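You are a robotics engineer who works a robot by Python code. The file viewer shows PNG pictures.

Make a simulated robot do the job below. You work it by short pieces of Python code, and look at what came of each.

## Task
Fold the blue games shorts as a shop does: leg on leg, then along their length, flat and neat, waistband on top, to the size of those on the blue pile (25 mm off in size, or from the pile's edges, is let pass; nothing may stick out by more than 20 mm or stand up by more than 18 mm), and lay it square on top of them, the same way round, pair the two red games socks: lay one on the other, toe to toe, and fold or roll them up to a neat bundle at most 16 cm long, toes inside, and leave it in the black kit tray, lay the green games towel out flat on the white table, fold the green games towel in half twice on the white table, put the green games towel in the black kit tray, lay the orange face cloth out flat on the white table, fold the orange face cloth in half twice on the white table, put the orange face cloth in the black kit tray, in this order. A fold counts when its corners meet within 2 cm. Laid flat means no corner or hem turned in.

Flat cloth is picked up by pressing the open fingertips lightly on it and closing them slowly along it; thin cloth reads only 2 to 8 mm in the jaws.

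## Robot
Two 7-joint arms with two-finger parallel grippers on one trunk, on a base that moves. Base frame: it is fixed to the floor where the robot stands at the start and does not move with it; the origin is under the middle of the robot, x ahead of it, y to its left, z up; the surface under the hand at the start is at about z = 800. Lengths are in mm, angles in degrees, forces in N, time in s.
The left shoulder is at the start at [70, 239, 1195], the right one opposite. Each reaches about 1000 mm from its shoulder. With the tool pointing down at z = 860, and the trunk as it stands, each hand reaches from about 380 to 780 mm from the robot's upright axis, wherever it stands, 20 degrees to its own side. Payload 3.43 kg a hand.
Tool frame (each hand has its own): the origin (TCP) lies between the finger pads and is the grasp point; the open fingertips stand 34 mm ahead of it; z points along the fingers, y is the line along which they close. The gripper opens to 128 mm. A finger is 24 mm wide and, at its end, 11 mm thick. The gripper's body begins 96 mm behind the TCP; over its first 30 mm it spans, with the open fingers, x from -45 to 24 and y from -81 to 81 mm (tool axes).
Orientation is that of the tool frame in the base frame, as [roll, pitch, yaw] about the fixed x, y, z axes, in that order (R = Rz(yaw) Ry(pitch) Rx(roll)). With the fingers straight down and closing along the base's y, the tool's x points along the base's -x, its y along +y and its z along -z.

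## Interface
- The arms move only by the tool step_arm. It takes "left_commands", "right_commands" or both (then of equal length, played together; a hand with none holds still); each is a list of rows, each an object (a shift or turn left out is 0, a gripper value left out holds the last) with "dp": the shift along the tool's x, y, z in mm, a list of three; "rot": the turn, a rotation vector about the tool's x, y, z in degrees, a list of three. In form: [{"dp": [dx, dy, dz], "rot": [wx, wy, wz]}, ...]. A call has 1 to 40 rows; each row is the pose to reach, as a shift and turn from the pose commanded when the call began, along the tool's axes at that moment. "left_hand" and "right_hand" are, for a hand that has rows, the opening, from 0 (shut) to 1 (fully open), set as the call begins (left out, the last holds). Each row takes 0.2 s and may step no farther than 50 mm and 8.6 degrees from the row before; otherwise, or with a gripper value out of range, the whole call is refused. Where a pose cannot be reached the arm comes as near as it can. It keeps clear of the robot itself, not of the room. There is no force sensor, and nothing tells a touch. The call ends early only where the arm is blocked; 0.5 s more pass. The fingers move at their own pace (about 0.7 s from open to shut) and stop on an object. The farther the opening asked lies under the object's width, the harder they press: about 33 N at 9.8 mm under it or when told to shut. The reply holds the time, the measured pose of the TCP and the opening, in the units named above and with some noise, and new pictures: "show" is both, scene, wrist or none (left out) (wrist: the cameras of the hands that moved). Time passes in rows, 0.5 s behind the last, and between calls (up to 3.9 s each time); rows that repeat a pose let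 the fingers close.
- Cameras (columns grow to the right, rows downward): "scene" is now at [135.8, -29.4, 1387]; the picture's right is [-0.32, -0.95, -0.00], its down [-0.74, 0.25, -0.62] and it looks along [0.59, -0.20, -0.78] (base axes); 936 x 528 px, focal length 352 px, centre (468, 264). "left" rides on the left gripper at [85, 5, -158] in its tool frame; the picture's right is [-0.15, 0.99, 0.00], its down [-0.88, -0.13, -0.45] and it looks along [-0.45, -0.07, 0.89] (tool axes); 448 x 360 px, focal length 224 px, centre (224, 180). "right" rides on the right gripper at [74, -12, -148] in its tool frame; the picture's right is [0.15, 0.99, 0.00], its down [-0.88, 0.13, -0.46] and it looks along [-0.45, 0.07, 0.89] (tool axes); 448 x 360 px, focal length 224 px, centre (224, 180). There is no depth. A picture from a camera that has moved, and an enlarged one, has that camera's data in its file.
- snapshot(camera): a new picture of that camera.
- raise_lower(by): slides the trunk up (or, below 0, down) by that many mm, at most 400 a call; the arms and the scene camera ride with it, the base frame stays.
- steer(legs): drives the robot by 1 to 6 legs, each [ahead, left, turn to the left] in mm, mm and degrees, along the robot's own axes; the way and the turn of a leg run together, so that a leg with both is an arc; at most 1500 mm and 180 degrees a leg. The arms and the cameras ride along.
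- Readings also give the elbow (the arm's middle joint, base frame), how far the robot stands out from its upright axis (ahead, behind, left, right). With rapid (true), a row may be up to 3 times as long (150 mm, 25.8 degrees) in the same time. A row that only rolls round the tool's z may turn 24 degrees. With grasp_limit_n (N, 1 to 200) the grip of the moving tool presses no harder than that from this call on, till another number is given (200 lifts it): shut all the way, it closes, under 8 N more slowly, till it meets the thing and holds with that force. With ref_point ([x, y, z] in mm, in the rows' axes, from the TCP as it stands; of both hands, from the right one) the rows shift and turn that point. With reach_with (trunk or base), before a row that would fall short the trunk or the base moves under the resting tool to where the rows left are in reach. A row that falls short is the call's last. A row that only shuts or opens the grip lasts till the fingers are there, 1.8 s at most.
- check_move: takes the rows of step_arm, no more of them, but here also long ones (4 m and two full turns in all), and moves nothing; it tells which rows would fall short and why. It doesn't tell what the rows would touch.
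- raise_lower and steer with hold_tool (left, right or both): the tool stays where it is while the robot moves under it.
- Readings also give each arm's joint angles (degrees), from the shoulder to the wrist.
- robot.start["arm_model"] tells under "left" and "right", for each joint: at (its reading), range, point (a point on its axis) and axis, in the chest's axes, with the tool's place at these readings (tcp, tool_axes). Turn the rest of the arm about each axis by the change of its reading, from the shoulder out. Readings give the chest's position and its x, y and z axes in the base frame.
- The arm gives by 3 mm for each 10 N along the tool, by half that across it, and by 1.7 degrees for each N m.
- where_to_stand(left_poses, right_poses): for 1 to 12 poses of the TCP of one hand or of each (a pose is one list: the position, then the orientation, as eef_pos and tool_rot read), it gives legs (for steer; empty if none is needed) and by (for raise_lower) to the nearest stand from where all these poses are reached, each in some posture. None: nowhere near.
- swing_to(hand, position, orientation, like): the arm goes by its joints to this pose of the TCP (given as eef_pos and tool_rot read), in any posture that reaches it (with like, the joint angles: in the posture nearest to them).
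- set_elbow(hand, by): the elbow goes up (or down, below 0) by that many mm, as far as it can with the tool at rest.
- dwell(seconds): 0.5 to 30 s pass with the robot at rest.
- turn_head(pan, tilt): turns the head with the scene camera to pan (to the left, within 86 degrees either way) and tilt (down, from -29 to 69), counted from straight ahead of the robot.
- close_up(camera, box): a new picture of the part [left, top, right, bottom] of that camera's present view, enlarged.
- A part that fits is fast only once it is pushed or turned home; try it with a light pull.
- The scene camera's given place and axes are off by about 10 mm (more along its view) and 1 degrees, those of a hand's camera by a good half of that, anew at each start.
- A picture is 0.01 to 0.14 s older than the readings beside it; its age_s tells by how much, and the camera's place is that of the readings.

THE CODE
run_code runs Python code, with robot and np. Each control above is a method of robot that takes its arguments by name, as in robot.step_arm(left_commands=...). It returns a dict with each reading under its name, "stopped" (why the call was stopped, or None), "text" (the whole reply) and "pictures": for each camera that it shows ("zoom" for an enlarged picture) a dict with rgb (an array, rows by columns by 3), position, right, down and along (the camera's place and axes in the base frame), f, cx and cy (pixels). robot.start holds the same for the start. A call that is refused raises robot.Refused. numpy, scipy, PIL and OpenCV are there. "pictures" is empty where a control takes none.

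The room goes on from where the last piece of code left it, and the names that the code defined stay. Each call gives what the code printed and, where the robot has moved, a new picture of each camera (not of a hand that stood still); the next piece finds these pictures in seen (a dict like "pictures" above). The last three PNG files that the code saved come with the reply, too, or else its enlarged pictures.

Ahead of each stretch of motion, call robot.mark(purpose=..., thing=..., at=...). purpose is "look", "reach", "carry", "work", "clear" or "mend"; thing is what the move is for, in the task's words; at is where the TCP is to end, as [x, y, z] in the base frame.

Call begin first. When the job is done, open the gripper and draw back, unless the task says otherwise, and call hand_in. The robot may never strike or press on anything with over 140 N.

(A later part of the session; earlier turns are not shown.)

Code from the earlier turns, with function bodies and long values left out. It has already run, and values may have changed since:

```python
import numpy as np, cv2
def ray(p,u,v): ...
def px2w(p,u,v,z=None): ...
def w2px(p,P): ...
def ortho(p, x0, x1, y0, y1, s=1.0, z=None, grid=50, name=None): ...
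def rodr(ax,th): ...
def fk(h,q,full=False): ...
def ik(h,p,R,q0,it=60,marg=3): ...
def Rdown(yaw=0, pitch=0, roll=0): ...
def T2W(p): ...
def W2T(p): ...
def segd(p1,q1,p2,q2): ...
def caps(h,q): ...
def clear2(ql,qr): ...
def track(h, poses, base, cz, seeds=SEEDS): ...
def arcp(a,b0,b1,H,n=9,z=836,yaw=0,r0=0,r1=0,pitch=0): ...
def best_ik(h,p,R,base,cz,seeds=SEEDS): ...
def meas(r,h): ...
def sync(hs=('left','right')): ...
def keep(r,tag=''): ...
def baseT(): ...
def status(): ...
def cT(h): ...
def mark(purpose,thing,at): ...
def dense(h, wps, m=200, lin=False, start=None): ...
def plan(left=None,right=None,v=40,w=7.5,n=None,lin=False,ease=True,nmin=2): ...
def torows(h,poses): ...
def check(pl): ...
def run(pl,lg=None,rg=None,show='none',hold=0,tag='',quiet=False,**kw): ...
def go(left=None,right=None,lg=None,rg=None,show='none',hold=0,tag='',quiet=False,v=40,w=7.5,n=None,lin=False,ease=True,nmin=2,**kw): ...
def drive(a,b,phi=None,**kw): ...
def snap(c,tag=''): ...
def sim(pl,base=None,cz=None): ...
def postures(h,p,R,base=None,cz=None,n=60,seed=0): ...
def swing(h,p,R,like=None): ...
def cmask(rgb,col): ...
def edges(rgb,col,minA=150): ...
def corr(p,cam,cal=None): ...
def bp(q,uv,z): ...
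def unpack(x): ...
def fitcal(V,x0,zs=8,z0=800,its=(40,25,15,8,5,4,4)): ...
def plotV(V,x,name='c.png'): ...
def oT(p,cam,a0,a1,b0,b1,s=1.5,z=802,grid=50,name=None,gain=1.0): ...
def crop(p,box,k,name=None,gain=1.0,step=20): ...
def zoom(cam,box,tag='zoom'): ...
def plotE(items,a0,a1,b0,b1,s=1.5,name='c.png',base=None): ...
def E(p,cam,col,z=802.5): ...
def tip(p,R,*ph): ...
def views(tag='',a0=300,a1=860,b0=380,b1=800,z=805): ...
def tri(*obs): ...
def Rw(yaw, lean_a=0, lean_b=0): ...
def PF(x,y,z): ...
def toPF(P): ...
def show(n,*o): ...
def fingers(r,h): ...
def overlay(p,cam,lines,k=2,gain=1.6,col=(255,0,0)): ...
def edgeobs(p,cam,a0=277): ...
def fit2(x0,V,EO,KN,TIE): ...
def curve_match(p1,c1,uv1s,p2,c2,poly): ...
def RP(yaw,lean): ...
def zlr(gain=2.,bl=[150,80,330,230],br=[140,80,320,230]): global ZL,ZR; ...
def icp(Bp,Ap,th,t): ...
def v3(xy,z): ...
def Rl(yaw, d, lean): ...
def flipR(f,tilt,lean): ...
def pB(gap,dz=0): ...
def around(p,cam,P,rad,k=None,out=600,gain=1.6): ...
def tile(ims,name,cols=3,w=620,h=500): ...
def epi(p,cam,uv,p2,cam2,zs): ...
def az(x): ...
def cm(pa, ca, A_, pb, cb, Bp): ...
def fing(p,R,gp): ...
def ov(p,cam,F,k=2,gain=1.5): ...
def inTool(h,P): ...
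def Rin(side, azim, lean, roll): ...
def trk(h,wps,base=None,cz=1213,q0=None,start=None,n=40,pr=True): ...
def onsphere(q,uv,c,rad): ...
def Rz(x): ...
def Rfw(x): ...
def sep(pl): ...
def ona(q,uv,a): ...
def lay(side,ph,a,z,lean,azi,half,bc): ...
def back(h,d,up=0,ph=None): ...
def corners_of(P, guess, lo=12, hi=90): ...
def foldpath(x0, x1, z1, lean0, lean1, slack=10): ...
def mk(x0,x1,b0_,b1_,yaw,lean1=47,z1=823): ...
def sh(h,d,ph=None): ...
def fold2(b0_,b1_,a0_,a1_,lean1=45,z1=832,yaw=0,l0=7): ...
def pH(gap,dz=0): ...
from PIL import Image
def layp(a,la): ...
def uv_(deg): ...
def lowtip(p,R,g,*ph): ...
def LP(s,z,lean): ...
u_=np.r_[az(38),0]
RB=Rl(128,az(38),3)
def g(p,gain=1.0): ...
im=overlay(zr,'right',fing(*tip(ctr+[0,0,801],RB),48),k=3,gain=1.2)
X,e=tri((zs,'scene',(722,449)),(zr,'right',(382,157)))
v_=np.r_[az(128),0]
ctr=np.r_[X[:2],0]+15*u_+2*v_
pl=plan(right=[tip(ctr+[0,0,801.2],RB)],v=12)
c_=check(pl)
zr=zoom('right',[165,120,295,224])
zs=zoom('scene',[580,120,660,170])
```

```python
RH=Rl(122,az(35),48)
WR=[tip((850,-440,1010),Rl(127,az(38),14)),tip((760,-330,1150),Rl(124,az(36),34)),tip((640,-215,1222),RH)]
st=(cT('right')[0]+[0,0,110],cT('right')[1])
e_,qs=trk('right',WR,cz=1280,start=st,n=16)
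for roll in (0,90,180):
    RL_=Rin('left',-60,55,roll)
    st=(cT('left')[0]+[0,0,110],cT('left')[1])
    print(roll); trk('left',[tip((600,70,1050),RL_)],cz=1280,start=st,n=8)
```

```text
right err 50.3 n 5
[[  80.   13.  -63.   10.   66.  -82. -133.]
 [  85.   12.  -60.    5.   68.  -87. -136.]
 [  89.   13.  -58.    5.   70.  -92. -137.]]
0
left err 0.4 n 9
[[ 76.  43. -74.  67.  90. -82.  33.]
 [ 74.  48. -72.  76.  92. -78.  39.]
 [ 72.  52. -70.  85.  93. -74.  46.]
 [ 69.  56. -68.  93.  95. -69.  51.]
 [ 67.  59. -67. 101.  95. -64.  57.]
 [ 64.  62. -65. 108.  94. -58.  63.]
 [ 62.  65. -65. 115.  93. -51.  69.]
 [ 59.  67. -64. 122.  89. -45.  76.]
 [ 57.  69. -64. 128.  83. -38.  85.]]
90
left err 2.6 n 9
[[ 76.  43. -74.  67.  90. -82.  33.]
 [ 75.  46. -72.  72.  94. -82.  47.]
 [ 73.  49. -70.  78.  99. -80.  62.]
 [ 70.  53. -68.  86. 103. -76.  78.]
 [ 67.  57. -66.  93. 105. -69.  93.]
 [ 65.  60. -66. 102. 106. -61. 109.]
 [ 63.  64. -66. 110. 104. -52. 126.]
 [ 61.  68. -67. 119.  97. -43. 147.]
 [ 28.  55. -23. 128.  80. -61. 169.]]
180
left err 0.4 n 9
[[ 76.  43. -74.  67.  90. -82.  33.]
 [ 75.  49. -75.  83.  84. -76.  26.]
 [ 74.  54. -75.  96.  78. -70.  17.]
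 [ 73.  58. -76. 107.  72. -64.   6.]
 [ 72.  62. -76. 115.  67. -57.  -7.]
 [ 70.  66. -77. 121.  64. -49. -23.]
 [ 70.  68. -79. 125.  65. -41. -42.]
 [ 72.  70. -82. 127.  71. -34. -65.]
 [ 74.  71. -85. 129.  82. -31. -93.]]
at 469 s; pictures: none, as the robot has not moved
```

```python
mark('carry','orange face cloth',tip((640,-215,1222),RH)[0])
p,R=cT('right')
go(right=[(p+[-14,-4,16],R)],n=3,rg=0,grasp_limit_n=14,quiet=True)
r=keep(robot.raise_lower(by=110)); sync(); status()
WR=[tip((820,-430,1010),Rl(127,az(38),16)),tip((740,-330,1150),Rl(124,az(36),36)),tip((640,-215,1222),RH)]
WL=[tip((610,110,1060),Rin('left',-55,50,0))]
pl=plan(left=WL,right=WR,v=38); print(len(pl['right'])); c_=check(pl); sim(pl)
zs=zoom('scene',[500,100,680,210]); crop(zs,(0,0,936,528),2,'z1.png',gain=1.3,step=50);
```

```text
left T [793.  248.5 988.3] err [0. 0. 0.] rot err 0.0 gap 0.0 q [ 77.  45. -74.  70.  90. -81.  34.] elbow [ 443.4  412.  1214. ]
right T [ 865.  -468.9  960.7] err [0. 0. 0.] rot err 0.0 gap 4.6 q [  77.   23.  -63.   35.   67.  -89. -120.] elbow [ 511.5 -492.  1203. ]
t 472.0 base [  48.4 -103.7   -0.7] chest z 1279.8 stopped None
15
every row is in reach
left ik err 0.3 q end [ 61.  72. -65. 128.  83. -44.  89.]
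right ik err 0.3 q end [ 74.  40. -45. 131.  67. -91. -44.]
clear [322.9 269. ]
at 472 s; pictures: scene, right, left, z1.png
```

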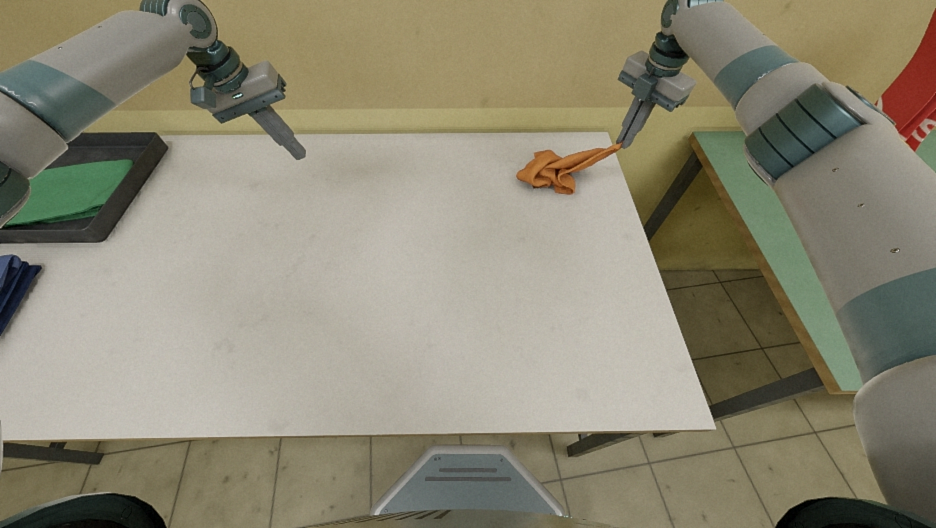

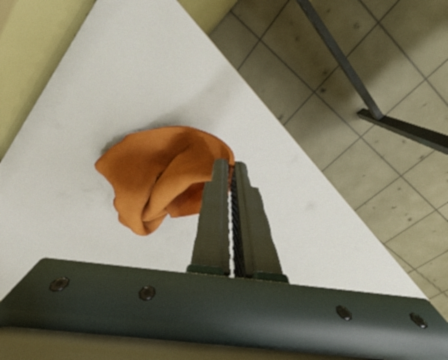

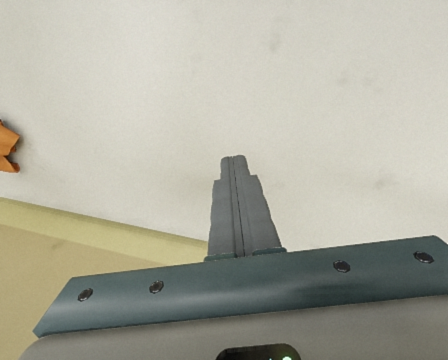

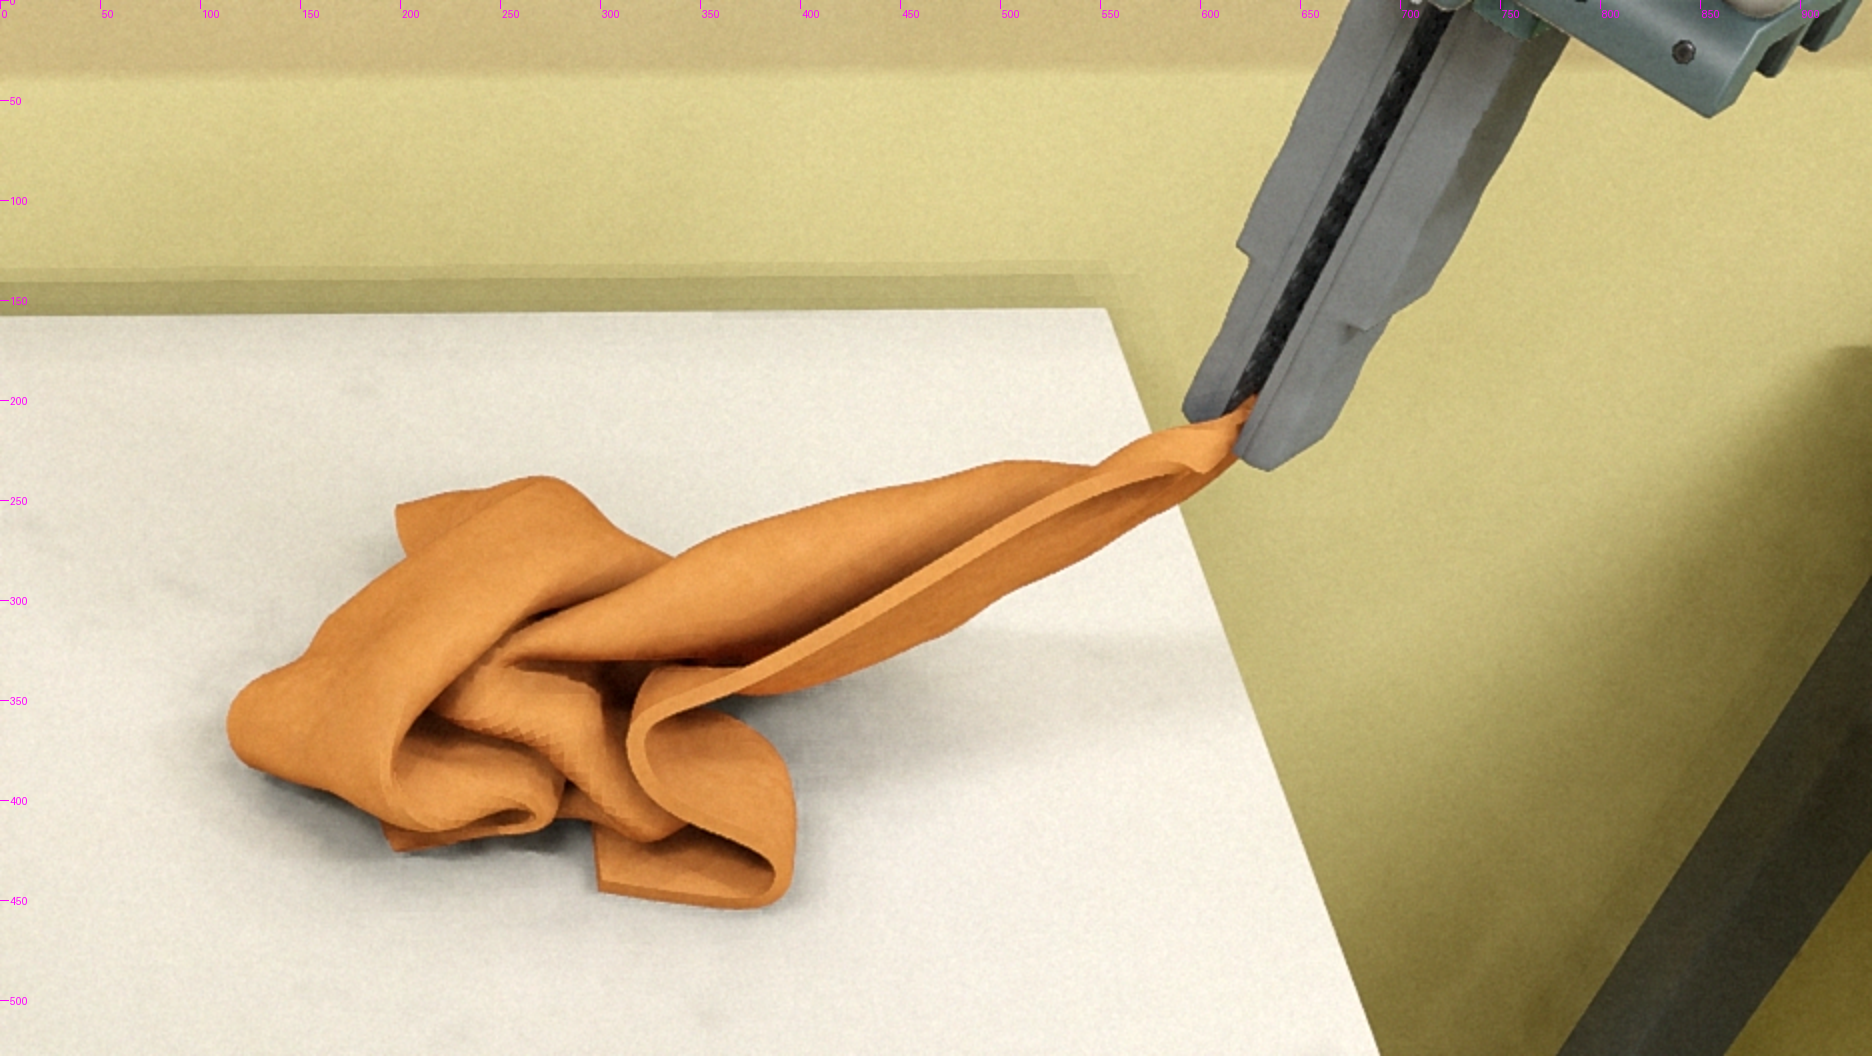

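```python
WL=[tip((620,80,1050),Rin('left',-68,54,0))]
pl=plan(left=WL,right=WR,v=36); c_=check(pl)
if 'every row' in c_['text']:
    run(pl,lg=50)
    zs=zoom('scene',[420,20,720,260]); crop(zs,(0,0,936,528),2,'z1.png',gain=1.3,step=50)
```

```text
every row is in reach
left T [ 609.4  103.8 1070.9] err [-0.3 -1.7  0.9] rot err 0.2 gap 50.5 q [ 58.  68. -62. 121. 100. -43.  63.] elbow [ 294.   518.2 1194. ]
right T [ 618.9 -229.6 1245.4] err [-0.4 -0.1  0.6] rot err 0.3 gap 4.3 q [ 74.  39. -44. 132.  67. -93. -43.] elbow [ 450.3 -602.6 1207. ]
t 476.5 base [  48.4 -103.7   -0.7] chest z 1279.8 stopped None
at 477 s; pictures: scene, right, left, z1.png
```

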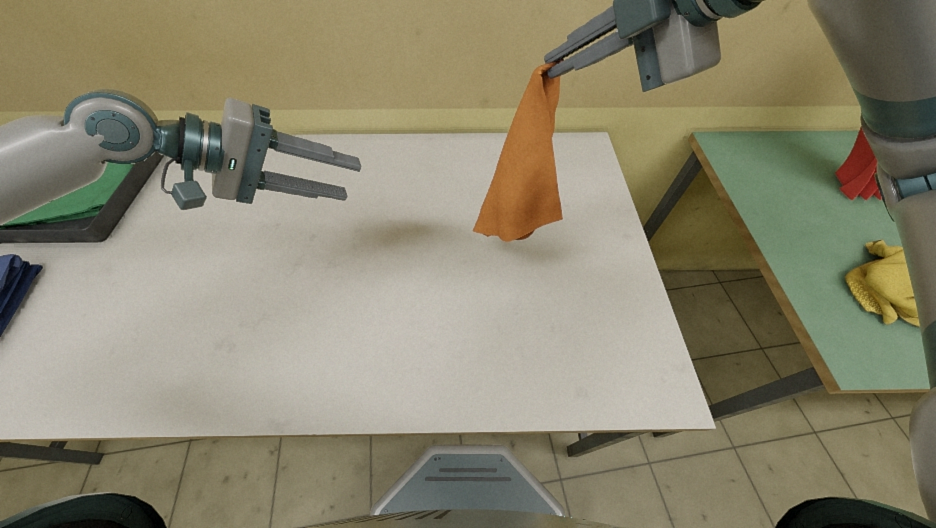

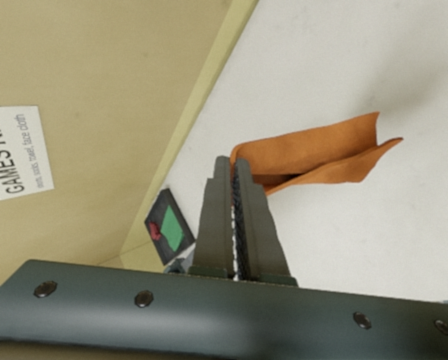

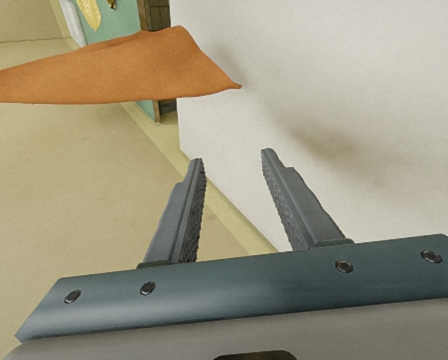

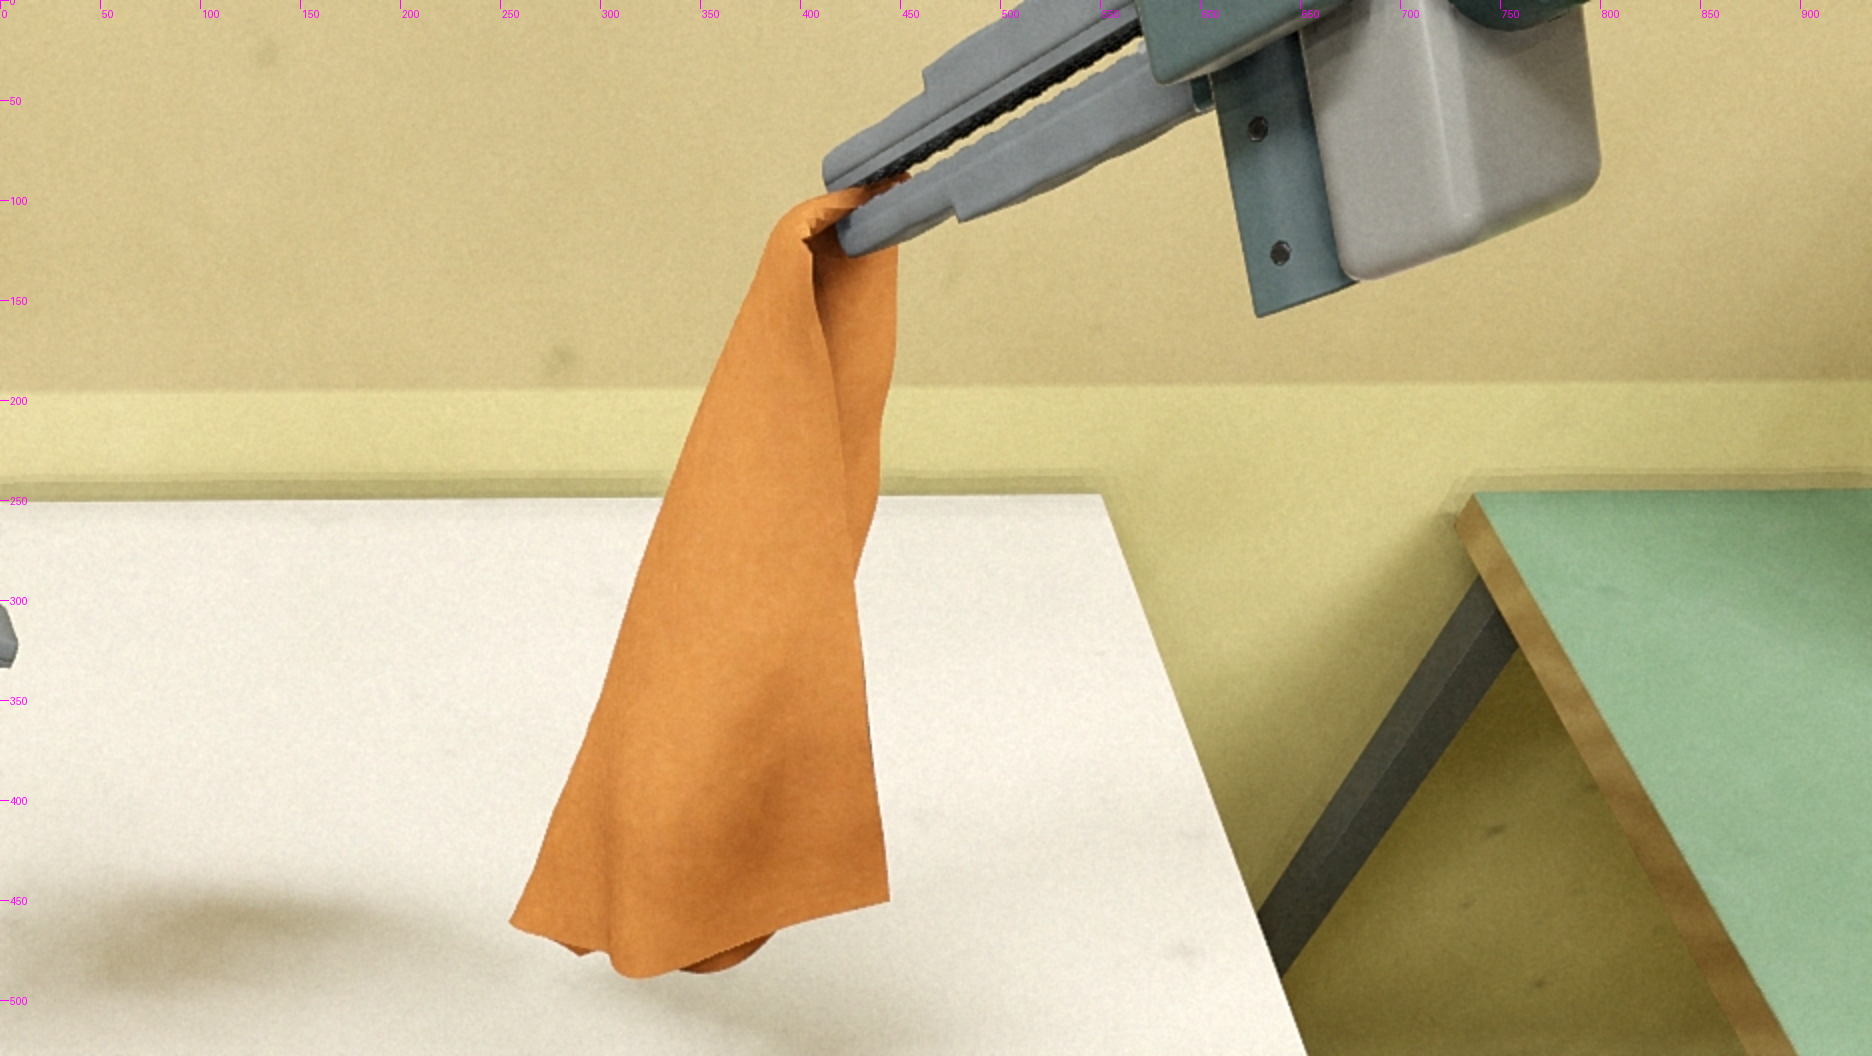

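```python
zs=zoom('scene',[440,50,610,250]); crop(zs,(200,0,736,528),3,'z1.png',gain=1.3,step=50)
zl=zoom('left',[90,0,260,136]); crop(zl,(0,0,448,360),3,'z2.png',gain=1.3,step=40)
zr=zoom('right',[215,70,415,230]); crop(zr,(0,0,448,360),3,'z3.png',gain=1.3,step=40);
```

```text
at 483 s; pictures: z1.png, z2.png, z3.png
```

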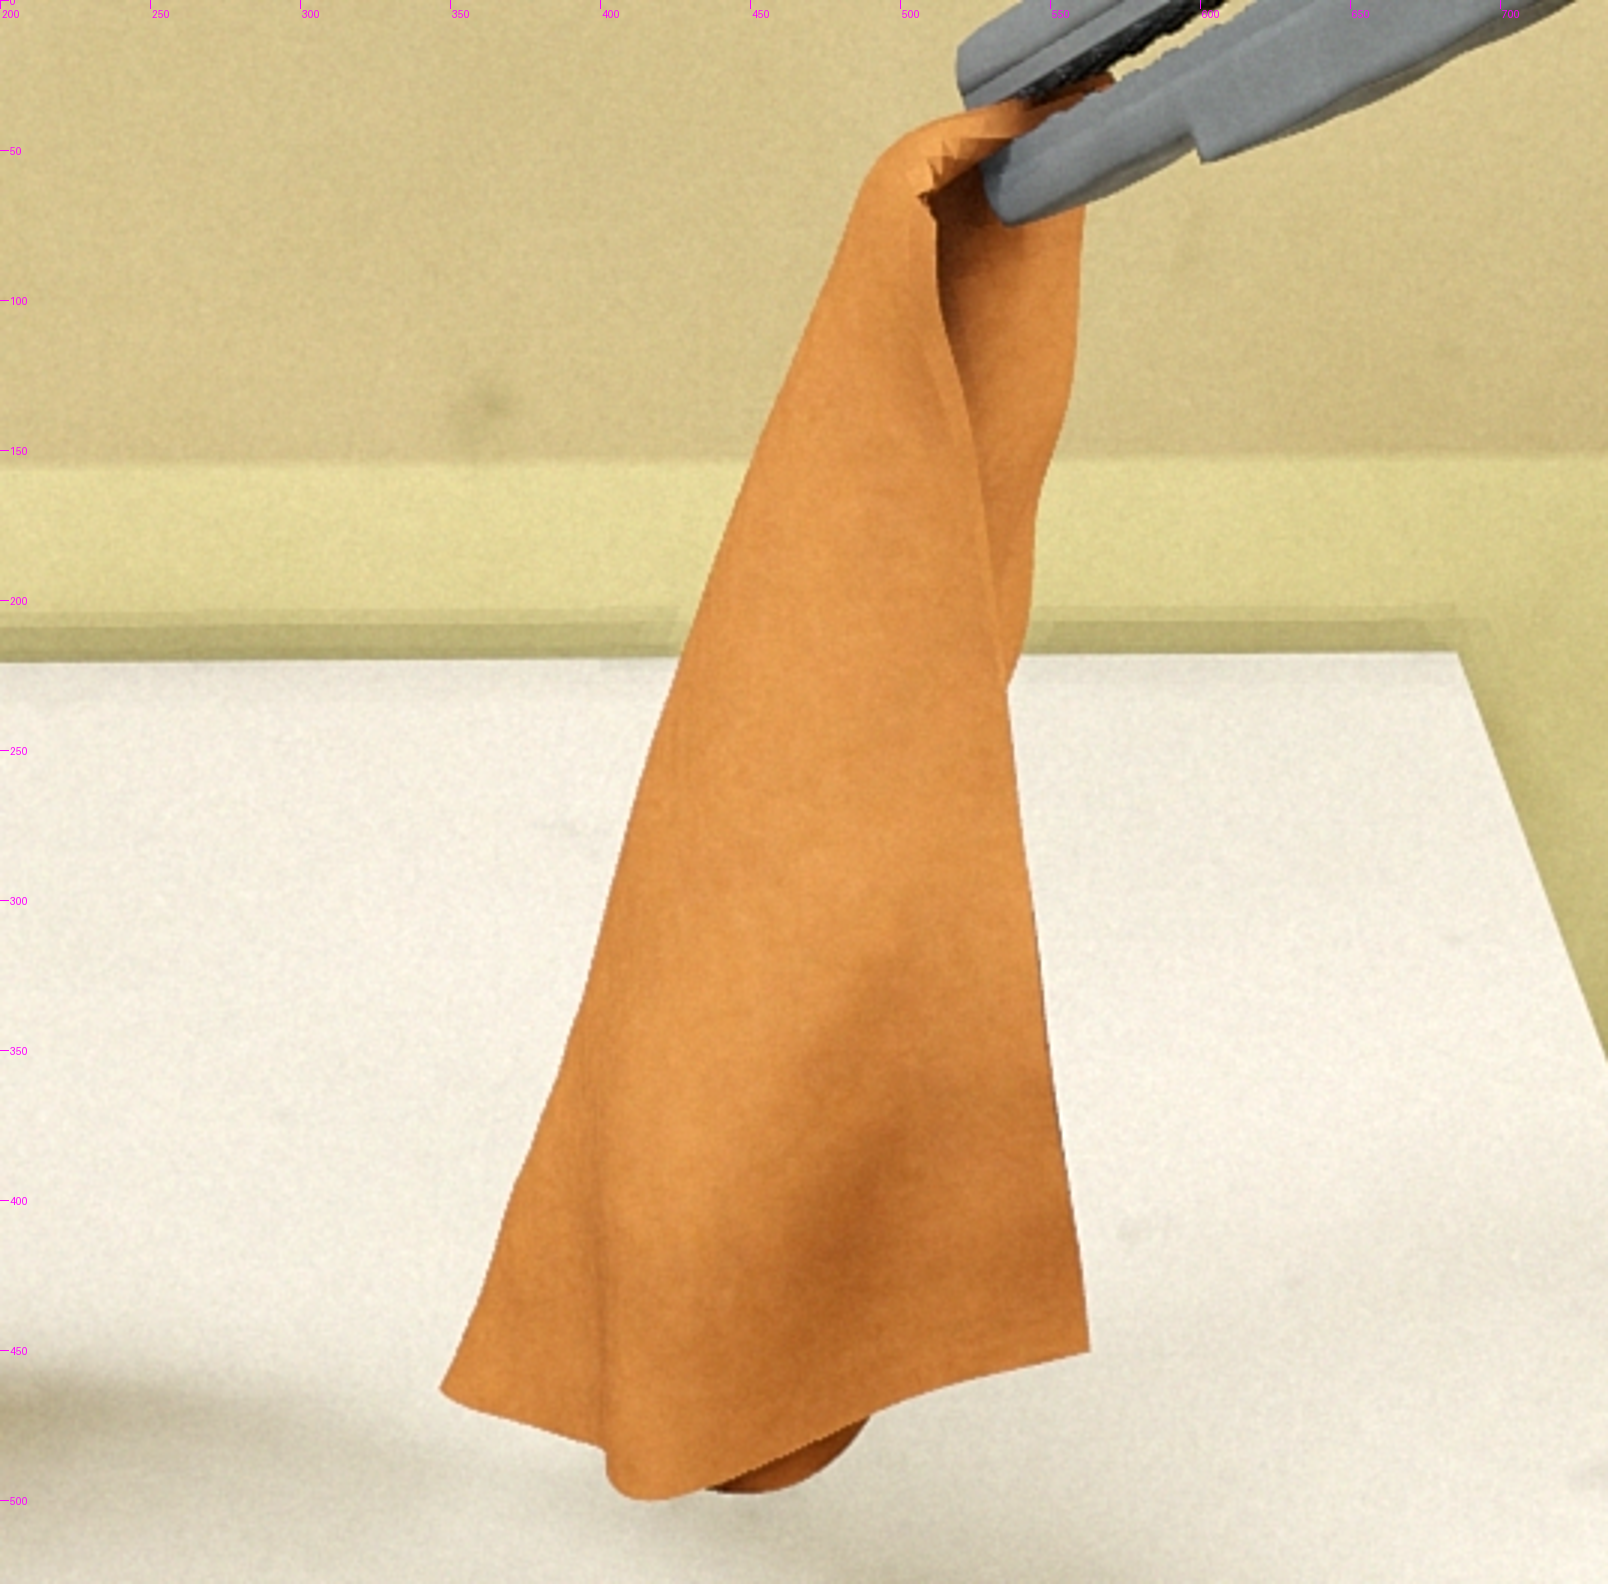

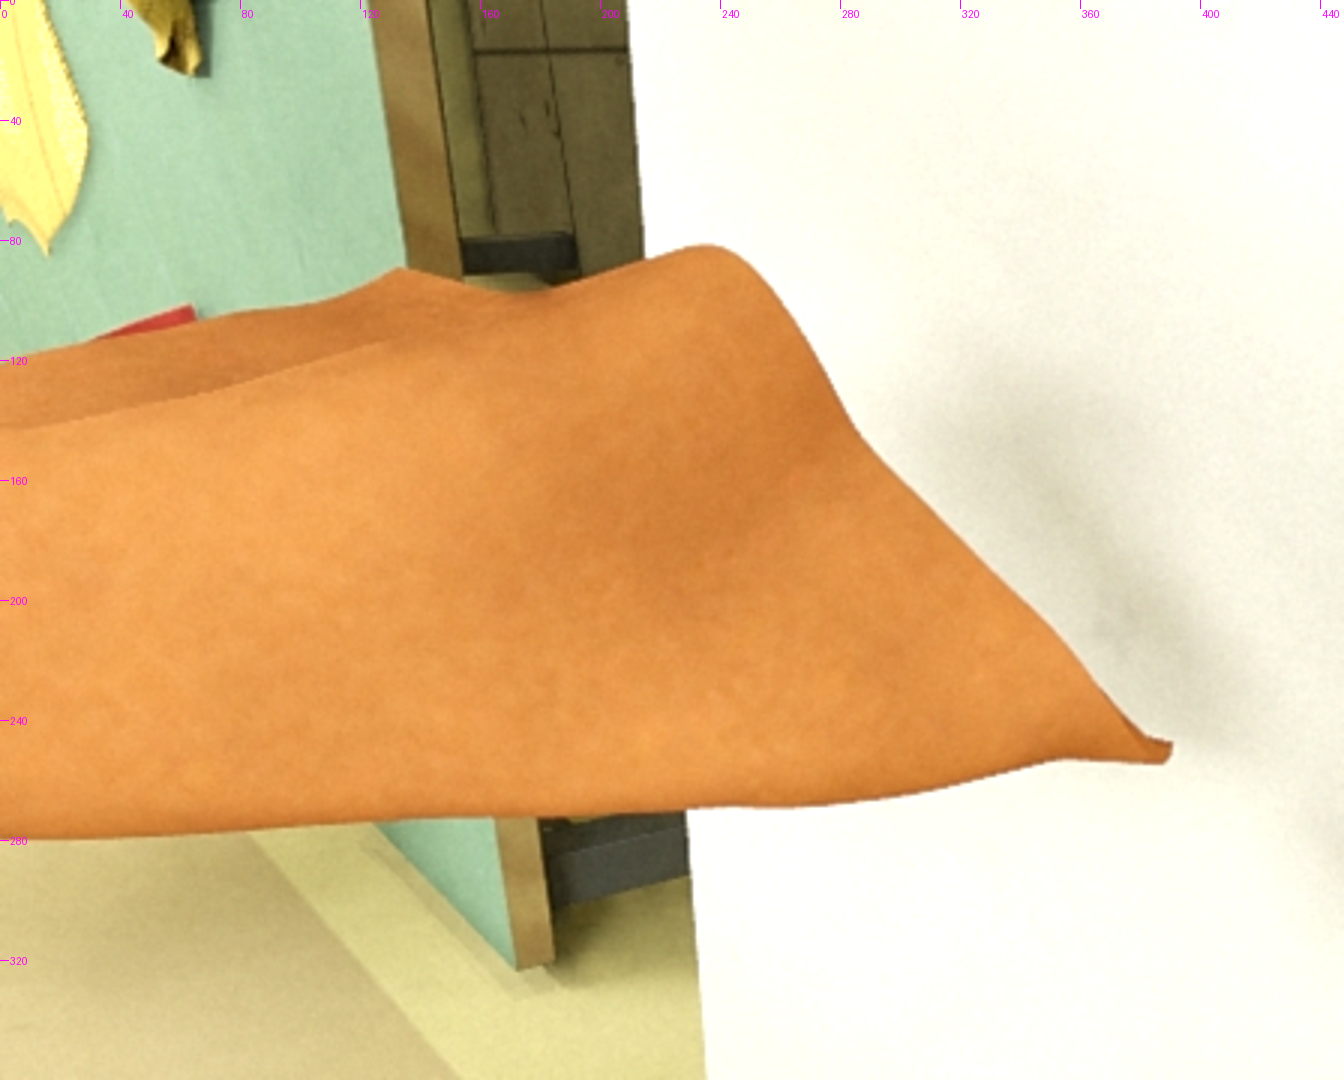

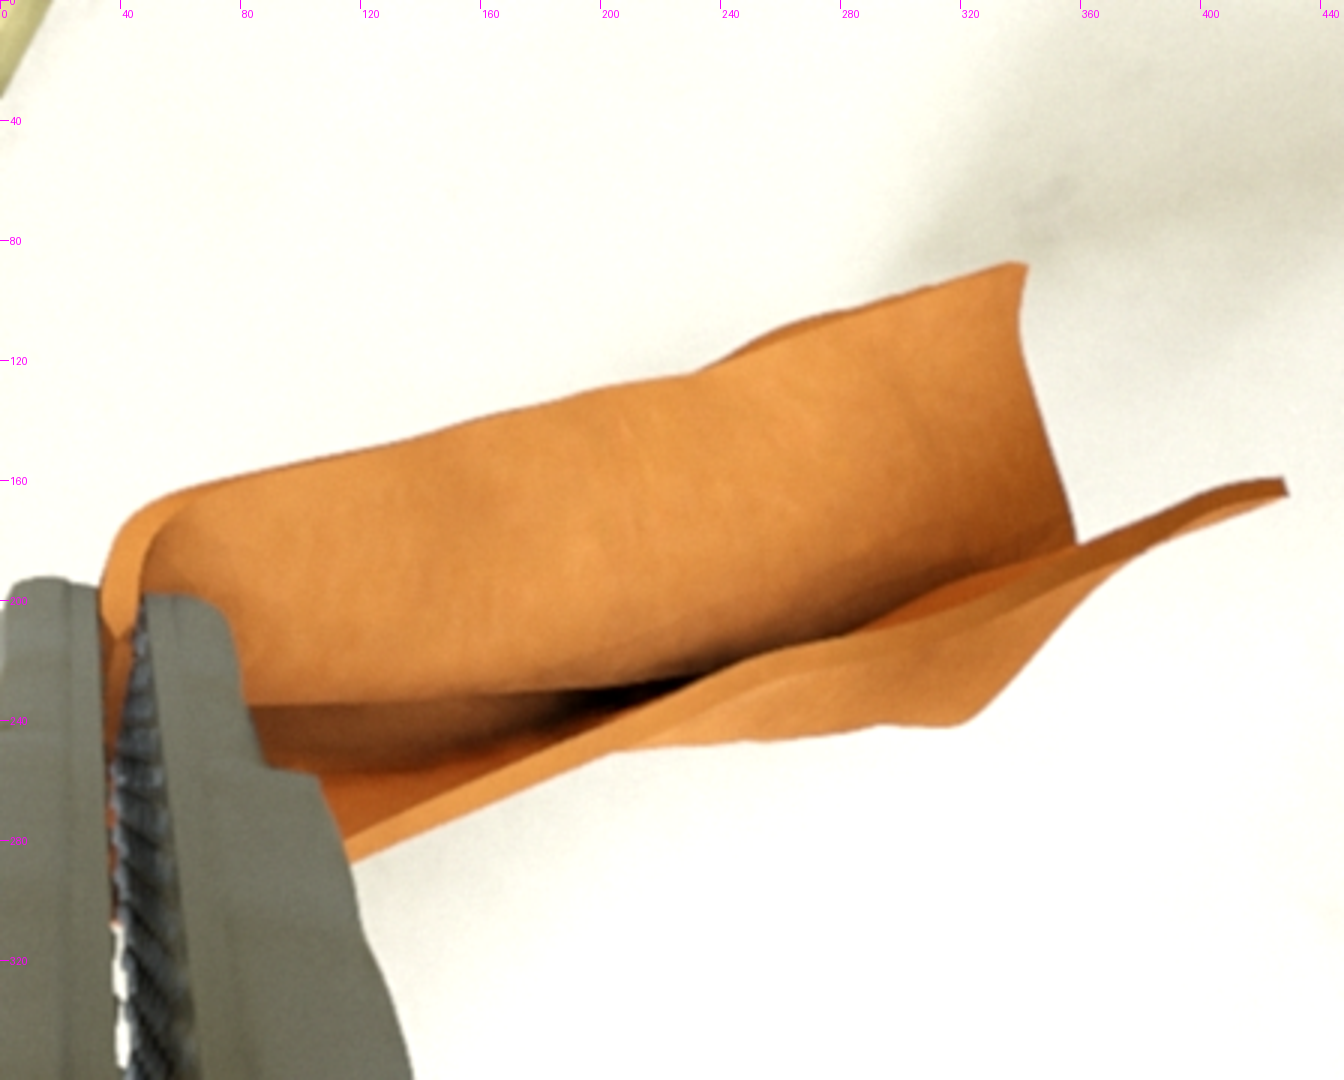

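```python
tB=cT('right')[0]+34*cT('right')[1][:,2]; print(tB)
XA,e=tri((zs,'scene',(563,450)),(zr,'right',(429,163)),(zl,'left',(134,89))); print('A',XA,e,np.linalg.norm(XA-tB))
XC,e=tri((zs,'scene',(347,462)),(zl,'left',(389,251))); print('C',XC,e,np.linalg.norm(XC-tB))
print('hem BA'); cm(zr,'right',np.array([[400,172],[360,190],[320,203],[260,223],[200,247],[130,277]],float),zs,'scene',[[563,450],[557,400],[549,350],[543,300],[536,235],[528,170],[515,110]])
print('hem AC'); cm(zs,'scene',np.array([[530,458],[495,469],[450,490],[420,499],[402,484],[370,473]],float),zl,'left',[[134,89],[170,97],[205,90],[235,81],[255,97],[285,143],[330,190],[389,251]])
for z in (930,950,970): print('D',bp(corr(zr,'right'),np.array([[342,88]],float),z).round(0))
```

```text
[ 640. -215. 1222.]
A [ 587.6 -268.8  988.5] 5.959576271394199 245.31304793092792
C [ 678.3 -133.2  864. ] 1.7718431366416507 369.2461799820452
hem BA
[400. 172.] [([586.0, -262.0, 1009.0], 0.1)]
[360. 190.] [([588.0, -252.0, 1043.0], 0.0)]
[320. 203.] [([593.0, -243.0, 1071.0], 0.0)]
[260. 223.] [([598.0, -231.0, 1111.0], 0.0)]
[200. 247.] [([601.0, -220.0, 1148.0], 0.0)]
[130. 277.] [([604.0, -209.0, 1186.0], 0.0)]
hem AC
[530. 458.] [([596.0, -252.0, 970.0], 0.0)]
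[495. 469.] [([589.0, -228.0, 966.0], 0.0)]
[450. 490.] [([578.0, -197.0, 958.0], 0.0), ([613.0, -206.0, 913.0], 0.0)]
[420. 499.] [([575.0, -178.0, 954.0], 0.9)]
[402. 484.] [([570.0, -163.0, 975.0], 0.0), ([599.0, -168.0, 938.0], 0.0)]
[370. 473.] [([566.0, -142.0, 991.0], 0.0), ([639.0, -149.0, 901.0], 0.0)]
D [[ 657. -248.  930.]]
D [[ 653. -253.  950.]]
D [[ 650. -258.  970.]]
at 483 s; pictures: none, as the robot has not moved
```

```python
for psi in (-70,-95,-120):
  for lean in (10,25):
    for P in [(680,-190,1185),(700,-260,1185)]:
        e_,qs=trk('right',[tip(P,Rl(122+psi,az(35+psi),lean))],cz=1280,n=16,pr=False)
        print(psi,lean,P,'err %.1f'%e_,len(qs),np.round(qs[-1]))
for azl in (20,0,-20,-40):
    for P in [(640,-150,950),(660,-220,950)]:
        e_,qs=trk('left',[tip(P,Rin('left',azl,78,-90))],cz=1280,n=16,pr=False)
        print('L',azl,P,'err %.1f'%e_,len(qs),np.round(qs[-1]))
```

```text
-70 10 (680, -190, 1185) err 0.3 17 [  96.   19.  -73.   91.   87. -112.   18.]
-70 10 (700, -260, 1185) err 0.5 17 [  95.   26.  -72.   91.   85. -112.   10.]
-70 25 (680, -190, 1185) err 0.4 17 [ 100.   18.  -80.  101.   78. -112.   25.]
-70 25 (700, -260, 1185) err 0.5 17 [  98.   26.  -77.  102.   76. -112.   18.]
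-95 10 (680, -190, 1185) err 0.3 17 [  99.   17.  -77.   87.   90. -112.   42.]
-95 10 (700, -260, 1185) err 0.3 17 [  99.   24.  -77.   87.   89. -112.   34.]
-95 25 (680, -190, 1185) err 0.3 17 [ 106.   13.  -89.   90.   87. -112.   46.]
-95 25 (700, -260, 1185) err 0.3 17 [ 104.   21.  -88.   92.   84. -112.   40.]
-120 10 (680, -190, 1185) err 0.3 17 [ 101.   16.  -81.   82.   95. -112.   64.]
-120 10 (700, -260, 1185) err 0.3 17 [ 101.   23.  -82.   82.   93. -112.   57.]
-120 25 (680, -190, 1185) err 0.5 17 [ 109.    8.  -97.   79.   98. -112.   64.]
-120 25 (700, -260, 1185) err 0.5 17 [ 109.   16.  -97.   81.   94. -112.   58.]
L 20 (640, -150, 950) err 0.4 17 [  35.   -2.  -80.  101.  -47. -112.   77.]
L 20 (660, -220, 950) err 16.3 17 [  84.  -20. -128.   90.   33. -112.  141.]
L 0 (640, -150, 950) err 0.2 17 [  52.   11.  -99.  115.  -28. -107.   91.]
L 0 (660, -220, 950) err 0.2 17 [  56.    1. -101.  104.  -23. -106.   95.]
L -20 (640, -150, 950) err 0.2 17 [ 42.  24. -86. 122. -31. -76.  78.]
L -20 (660, -220, 950) err 0.2 17 [ 47.  14. -90. 113. -29. -79.  81.]
L -40 (640, -150, 950) err 0.2 17 [ 35.  33. -71. 122. -17. -43.  62.]
L -40 (660, -220, 950) err 0.2 17 [ 40.  24. -76. 114. -18. -46.  65.]
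at 483 s; pictures: none, as the robot has not moved
```

```python
WR=[tip((735,-205,1180),Rl(17,az(-70),24))]
WL=[tip((600,-10,995),Rin('left',-40,72,-90))]
pl=plan(left=WL,right=WR,v=36); print(len(pl['left'])); c_=check(pl); sim(pl)
if 'every row' in c_['text']:
    mark('reach','orange face cloth',WL[-1][0]); run(pl)
    zs=zoom('scene',[400,20,680,260]); crop(zs,(0,0,936,528),2,'z1.png',gain=1.3,step=50)
```

```text
17
every row is in reach
left ik err 0.4 q end [ 35.  56. -65. 137.  -1. -41.  59.]
right ik err 0.4 q end [ 104.   10.  -90.   75.   85. -112.   43.]
clear [216.7 236. ]
left T [ 575.     9.3 1006.9] err [-0.2 -1.5  1.4] rot err 0.1 gap 50.5 q [ 34.  56. -65. 139.  -2. -42.  59.] elbow [ 285.7  470.7 1069. ]
right T [ 729.4 -192.5 1211.6] err [-0.9 -0.5  0.5] rot err 0.2 gap 4.3 q [ 114.   10. -105.   77.   97. -101.   45.] elbow [ 509.6 -389.9 1444. ]
t 490.8 base [  48.4 -103.7   -0.7] chest z 1279.3 stopped None
at 491 s; pictures: scene, right, left, z1.png
```

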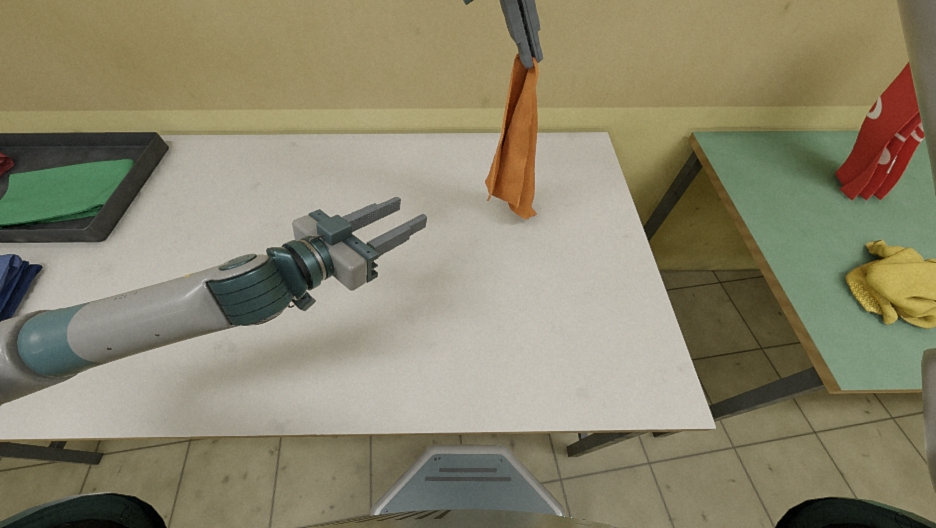

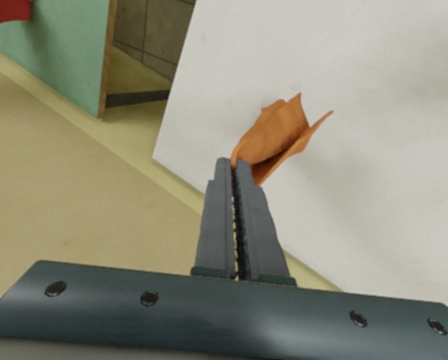

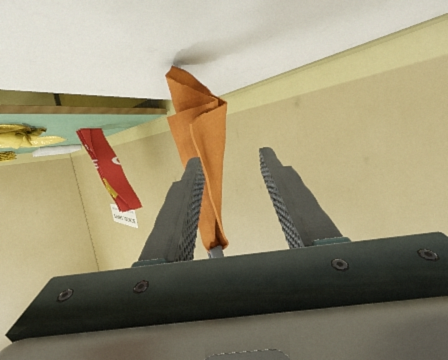

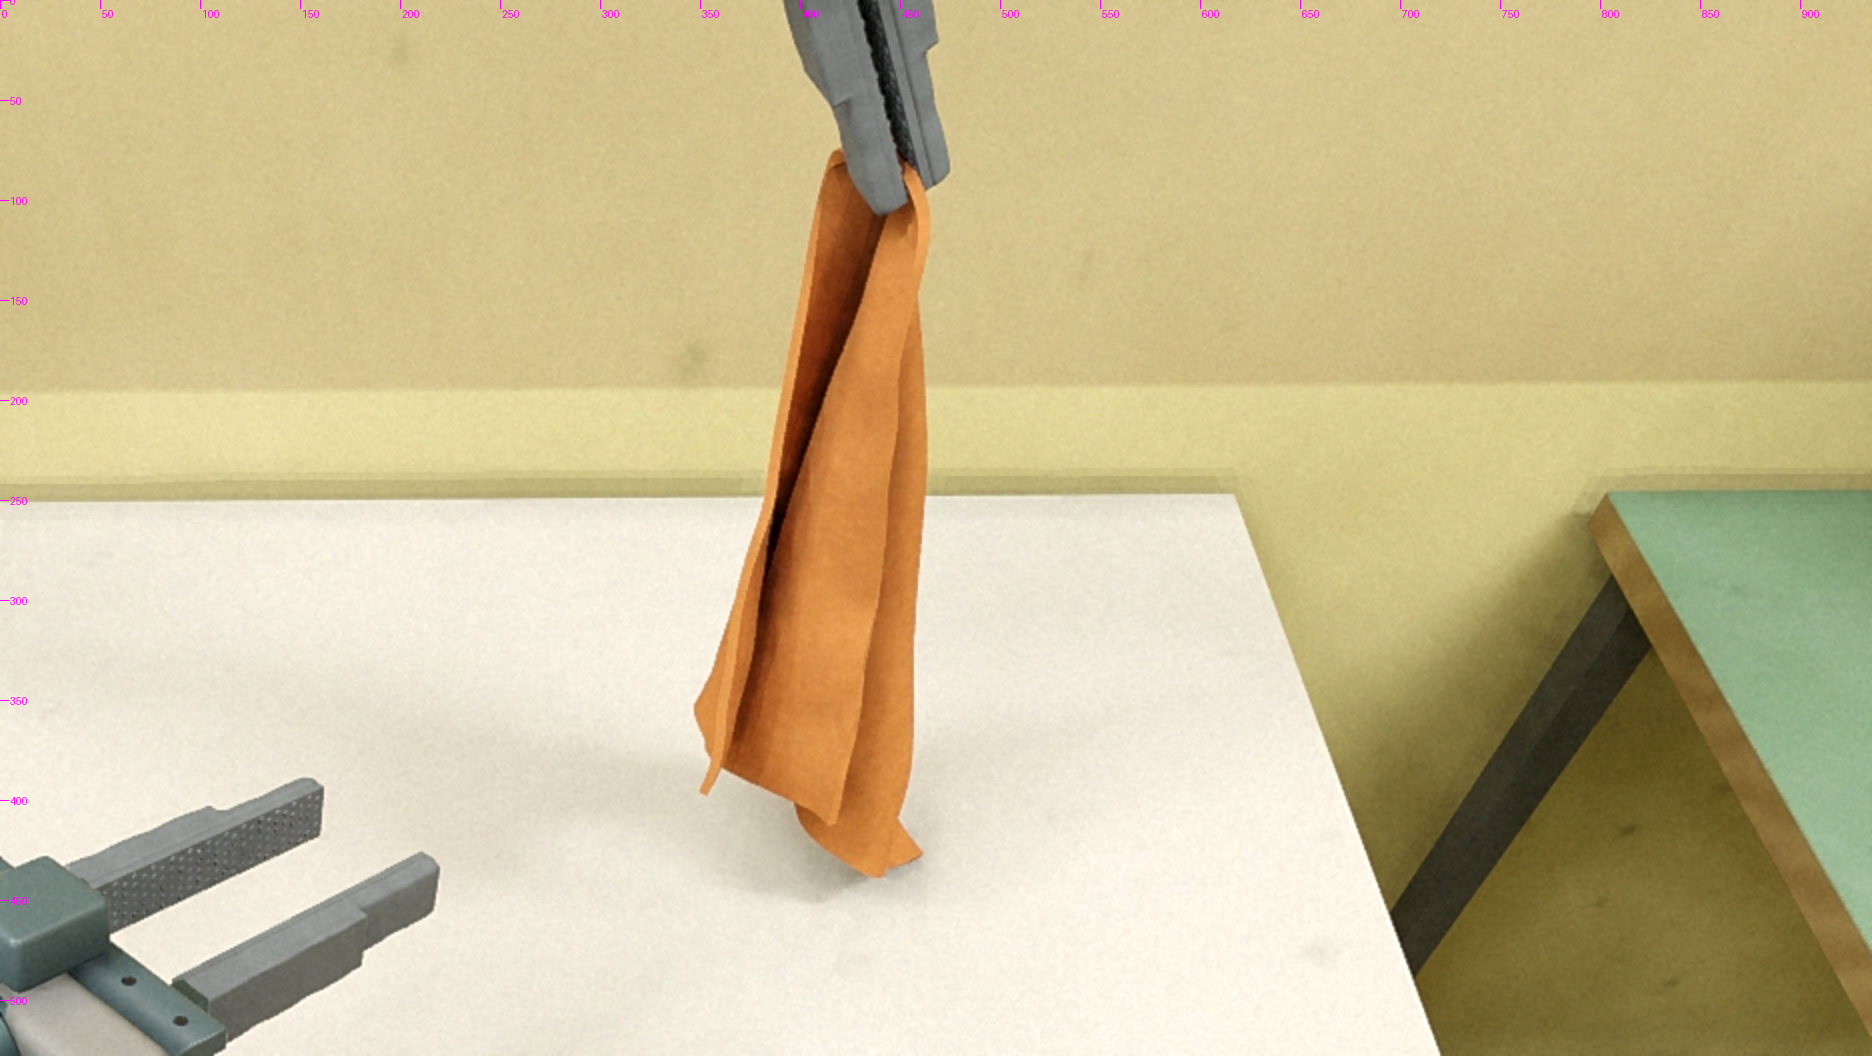

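```python
zs=zoom('scene',[460,140,560,230]); crop(zs,(150,0,786,528),2,'z1.png',gain=1.3,step=50)
zl=zoom('left',[140,55,260,175]); crop(zl,(0,0,448,360),3,'z2.png',gain=1.3,step=40)
zr=zoom('right',[225,80,355,190]); crop(zr,(0,0,448,360),3,'z3.png',gain=1.3,step=40);
```

```text
at 492 s; pictures: z1.png, z2.png, z3.png
```

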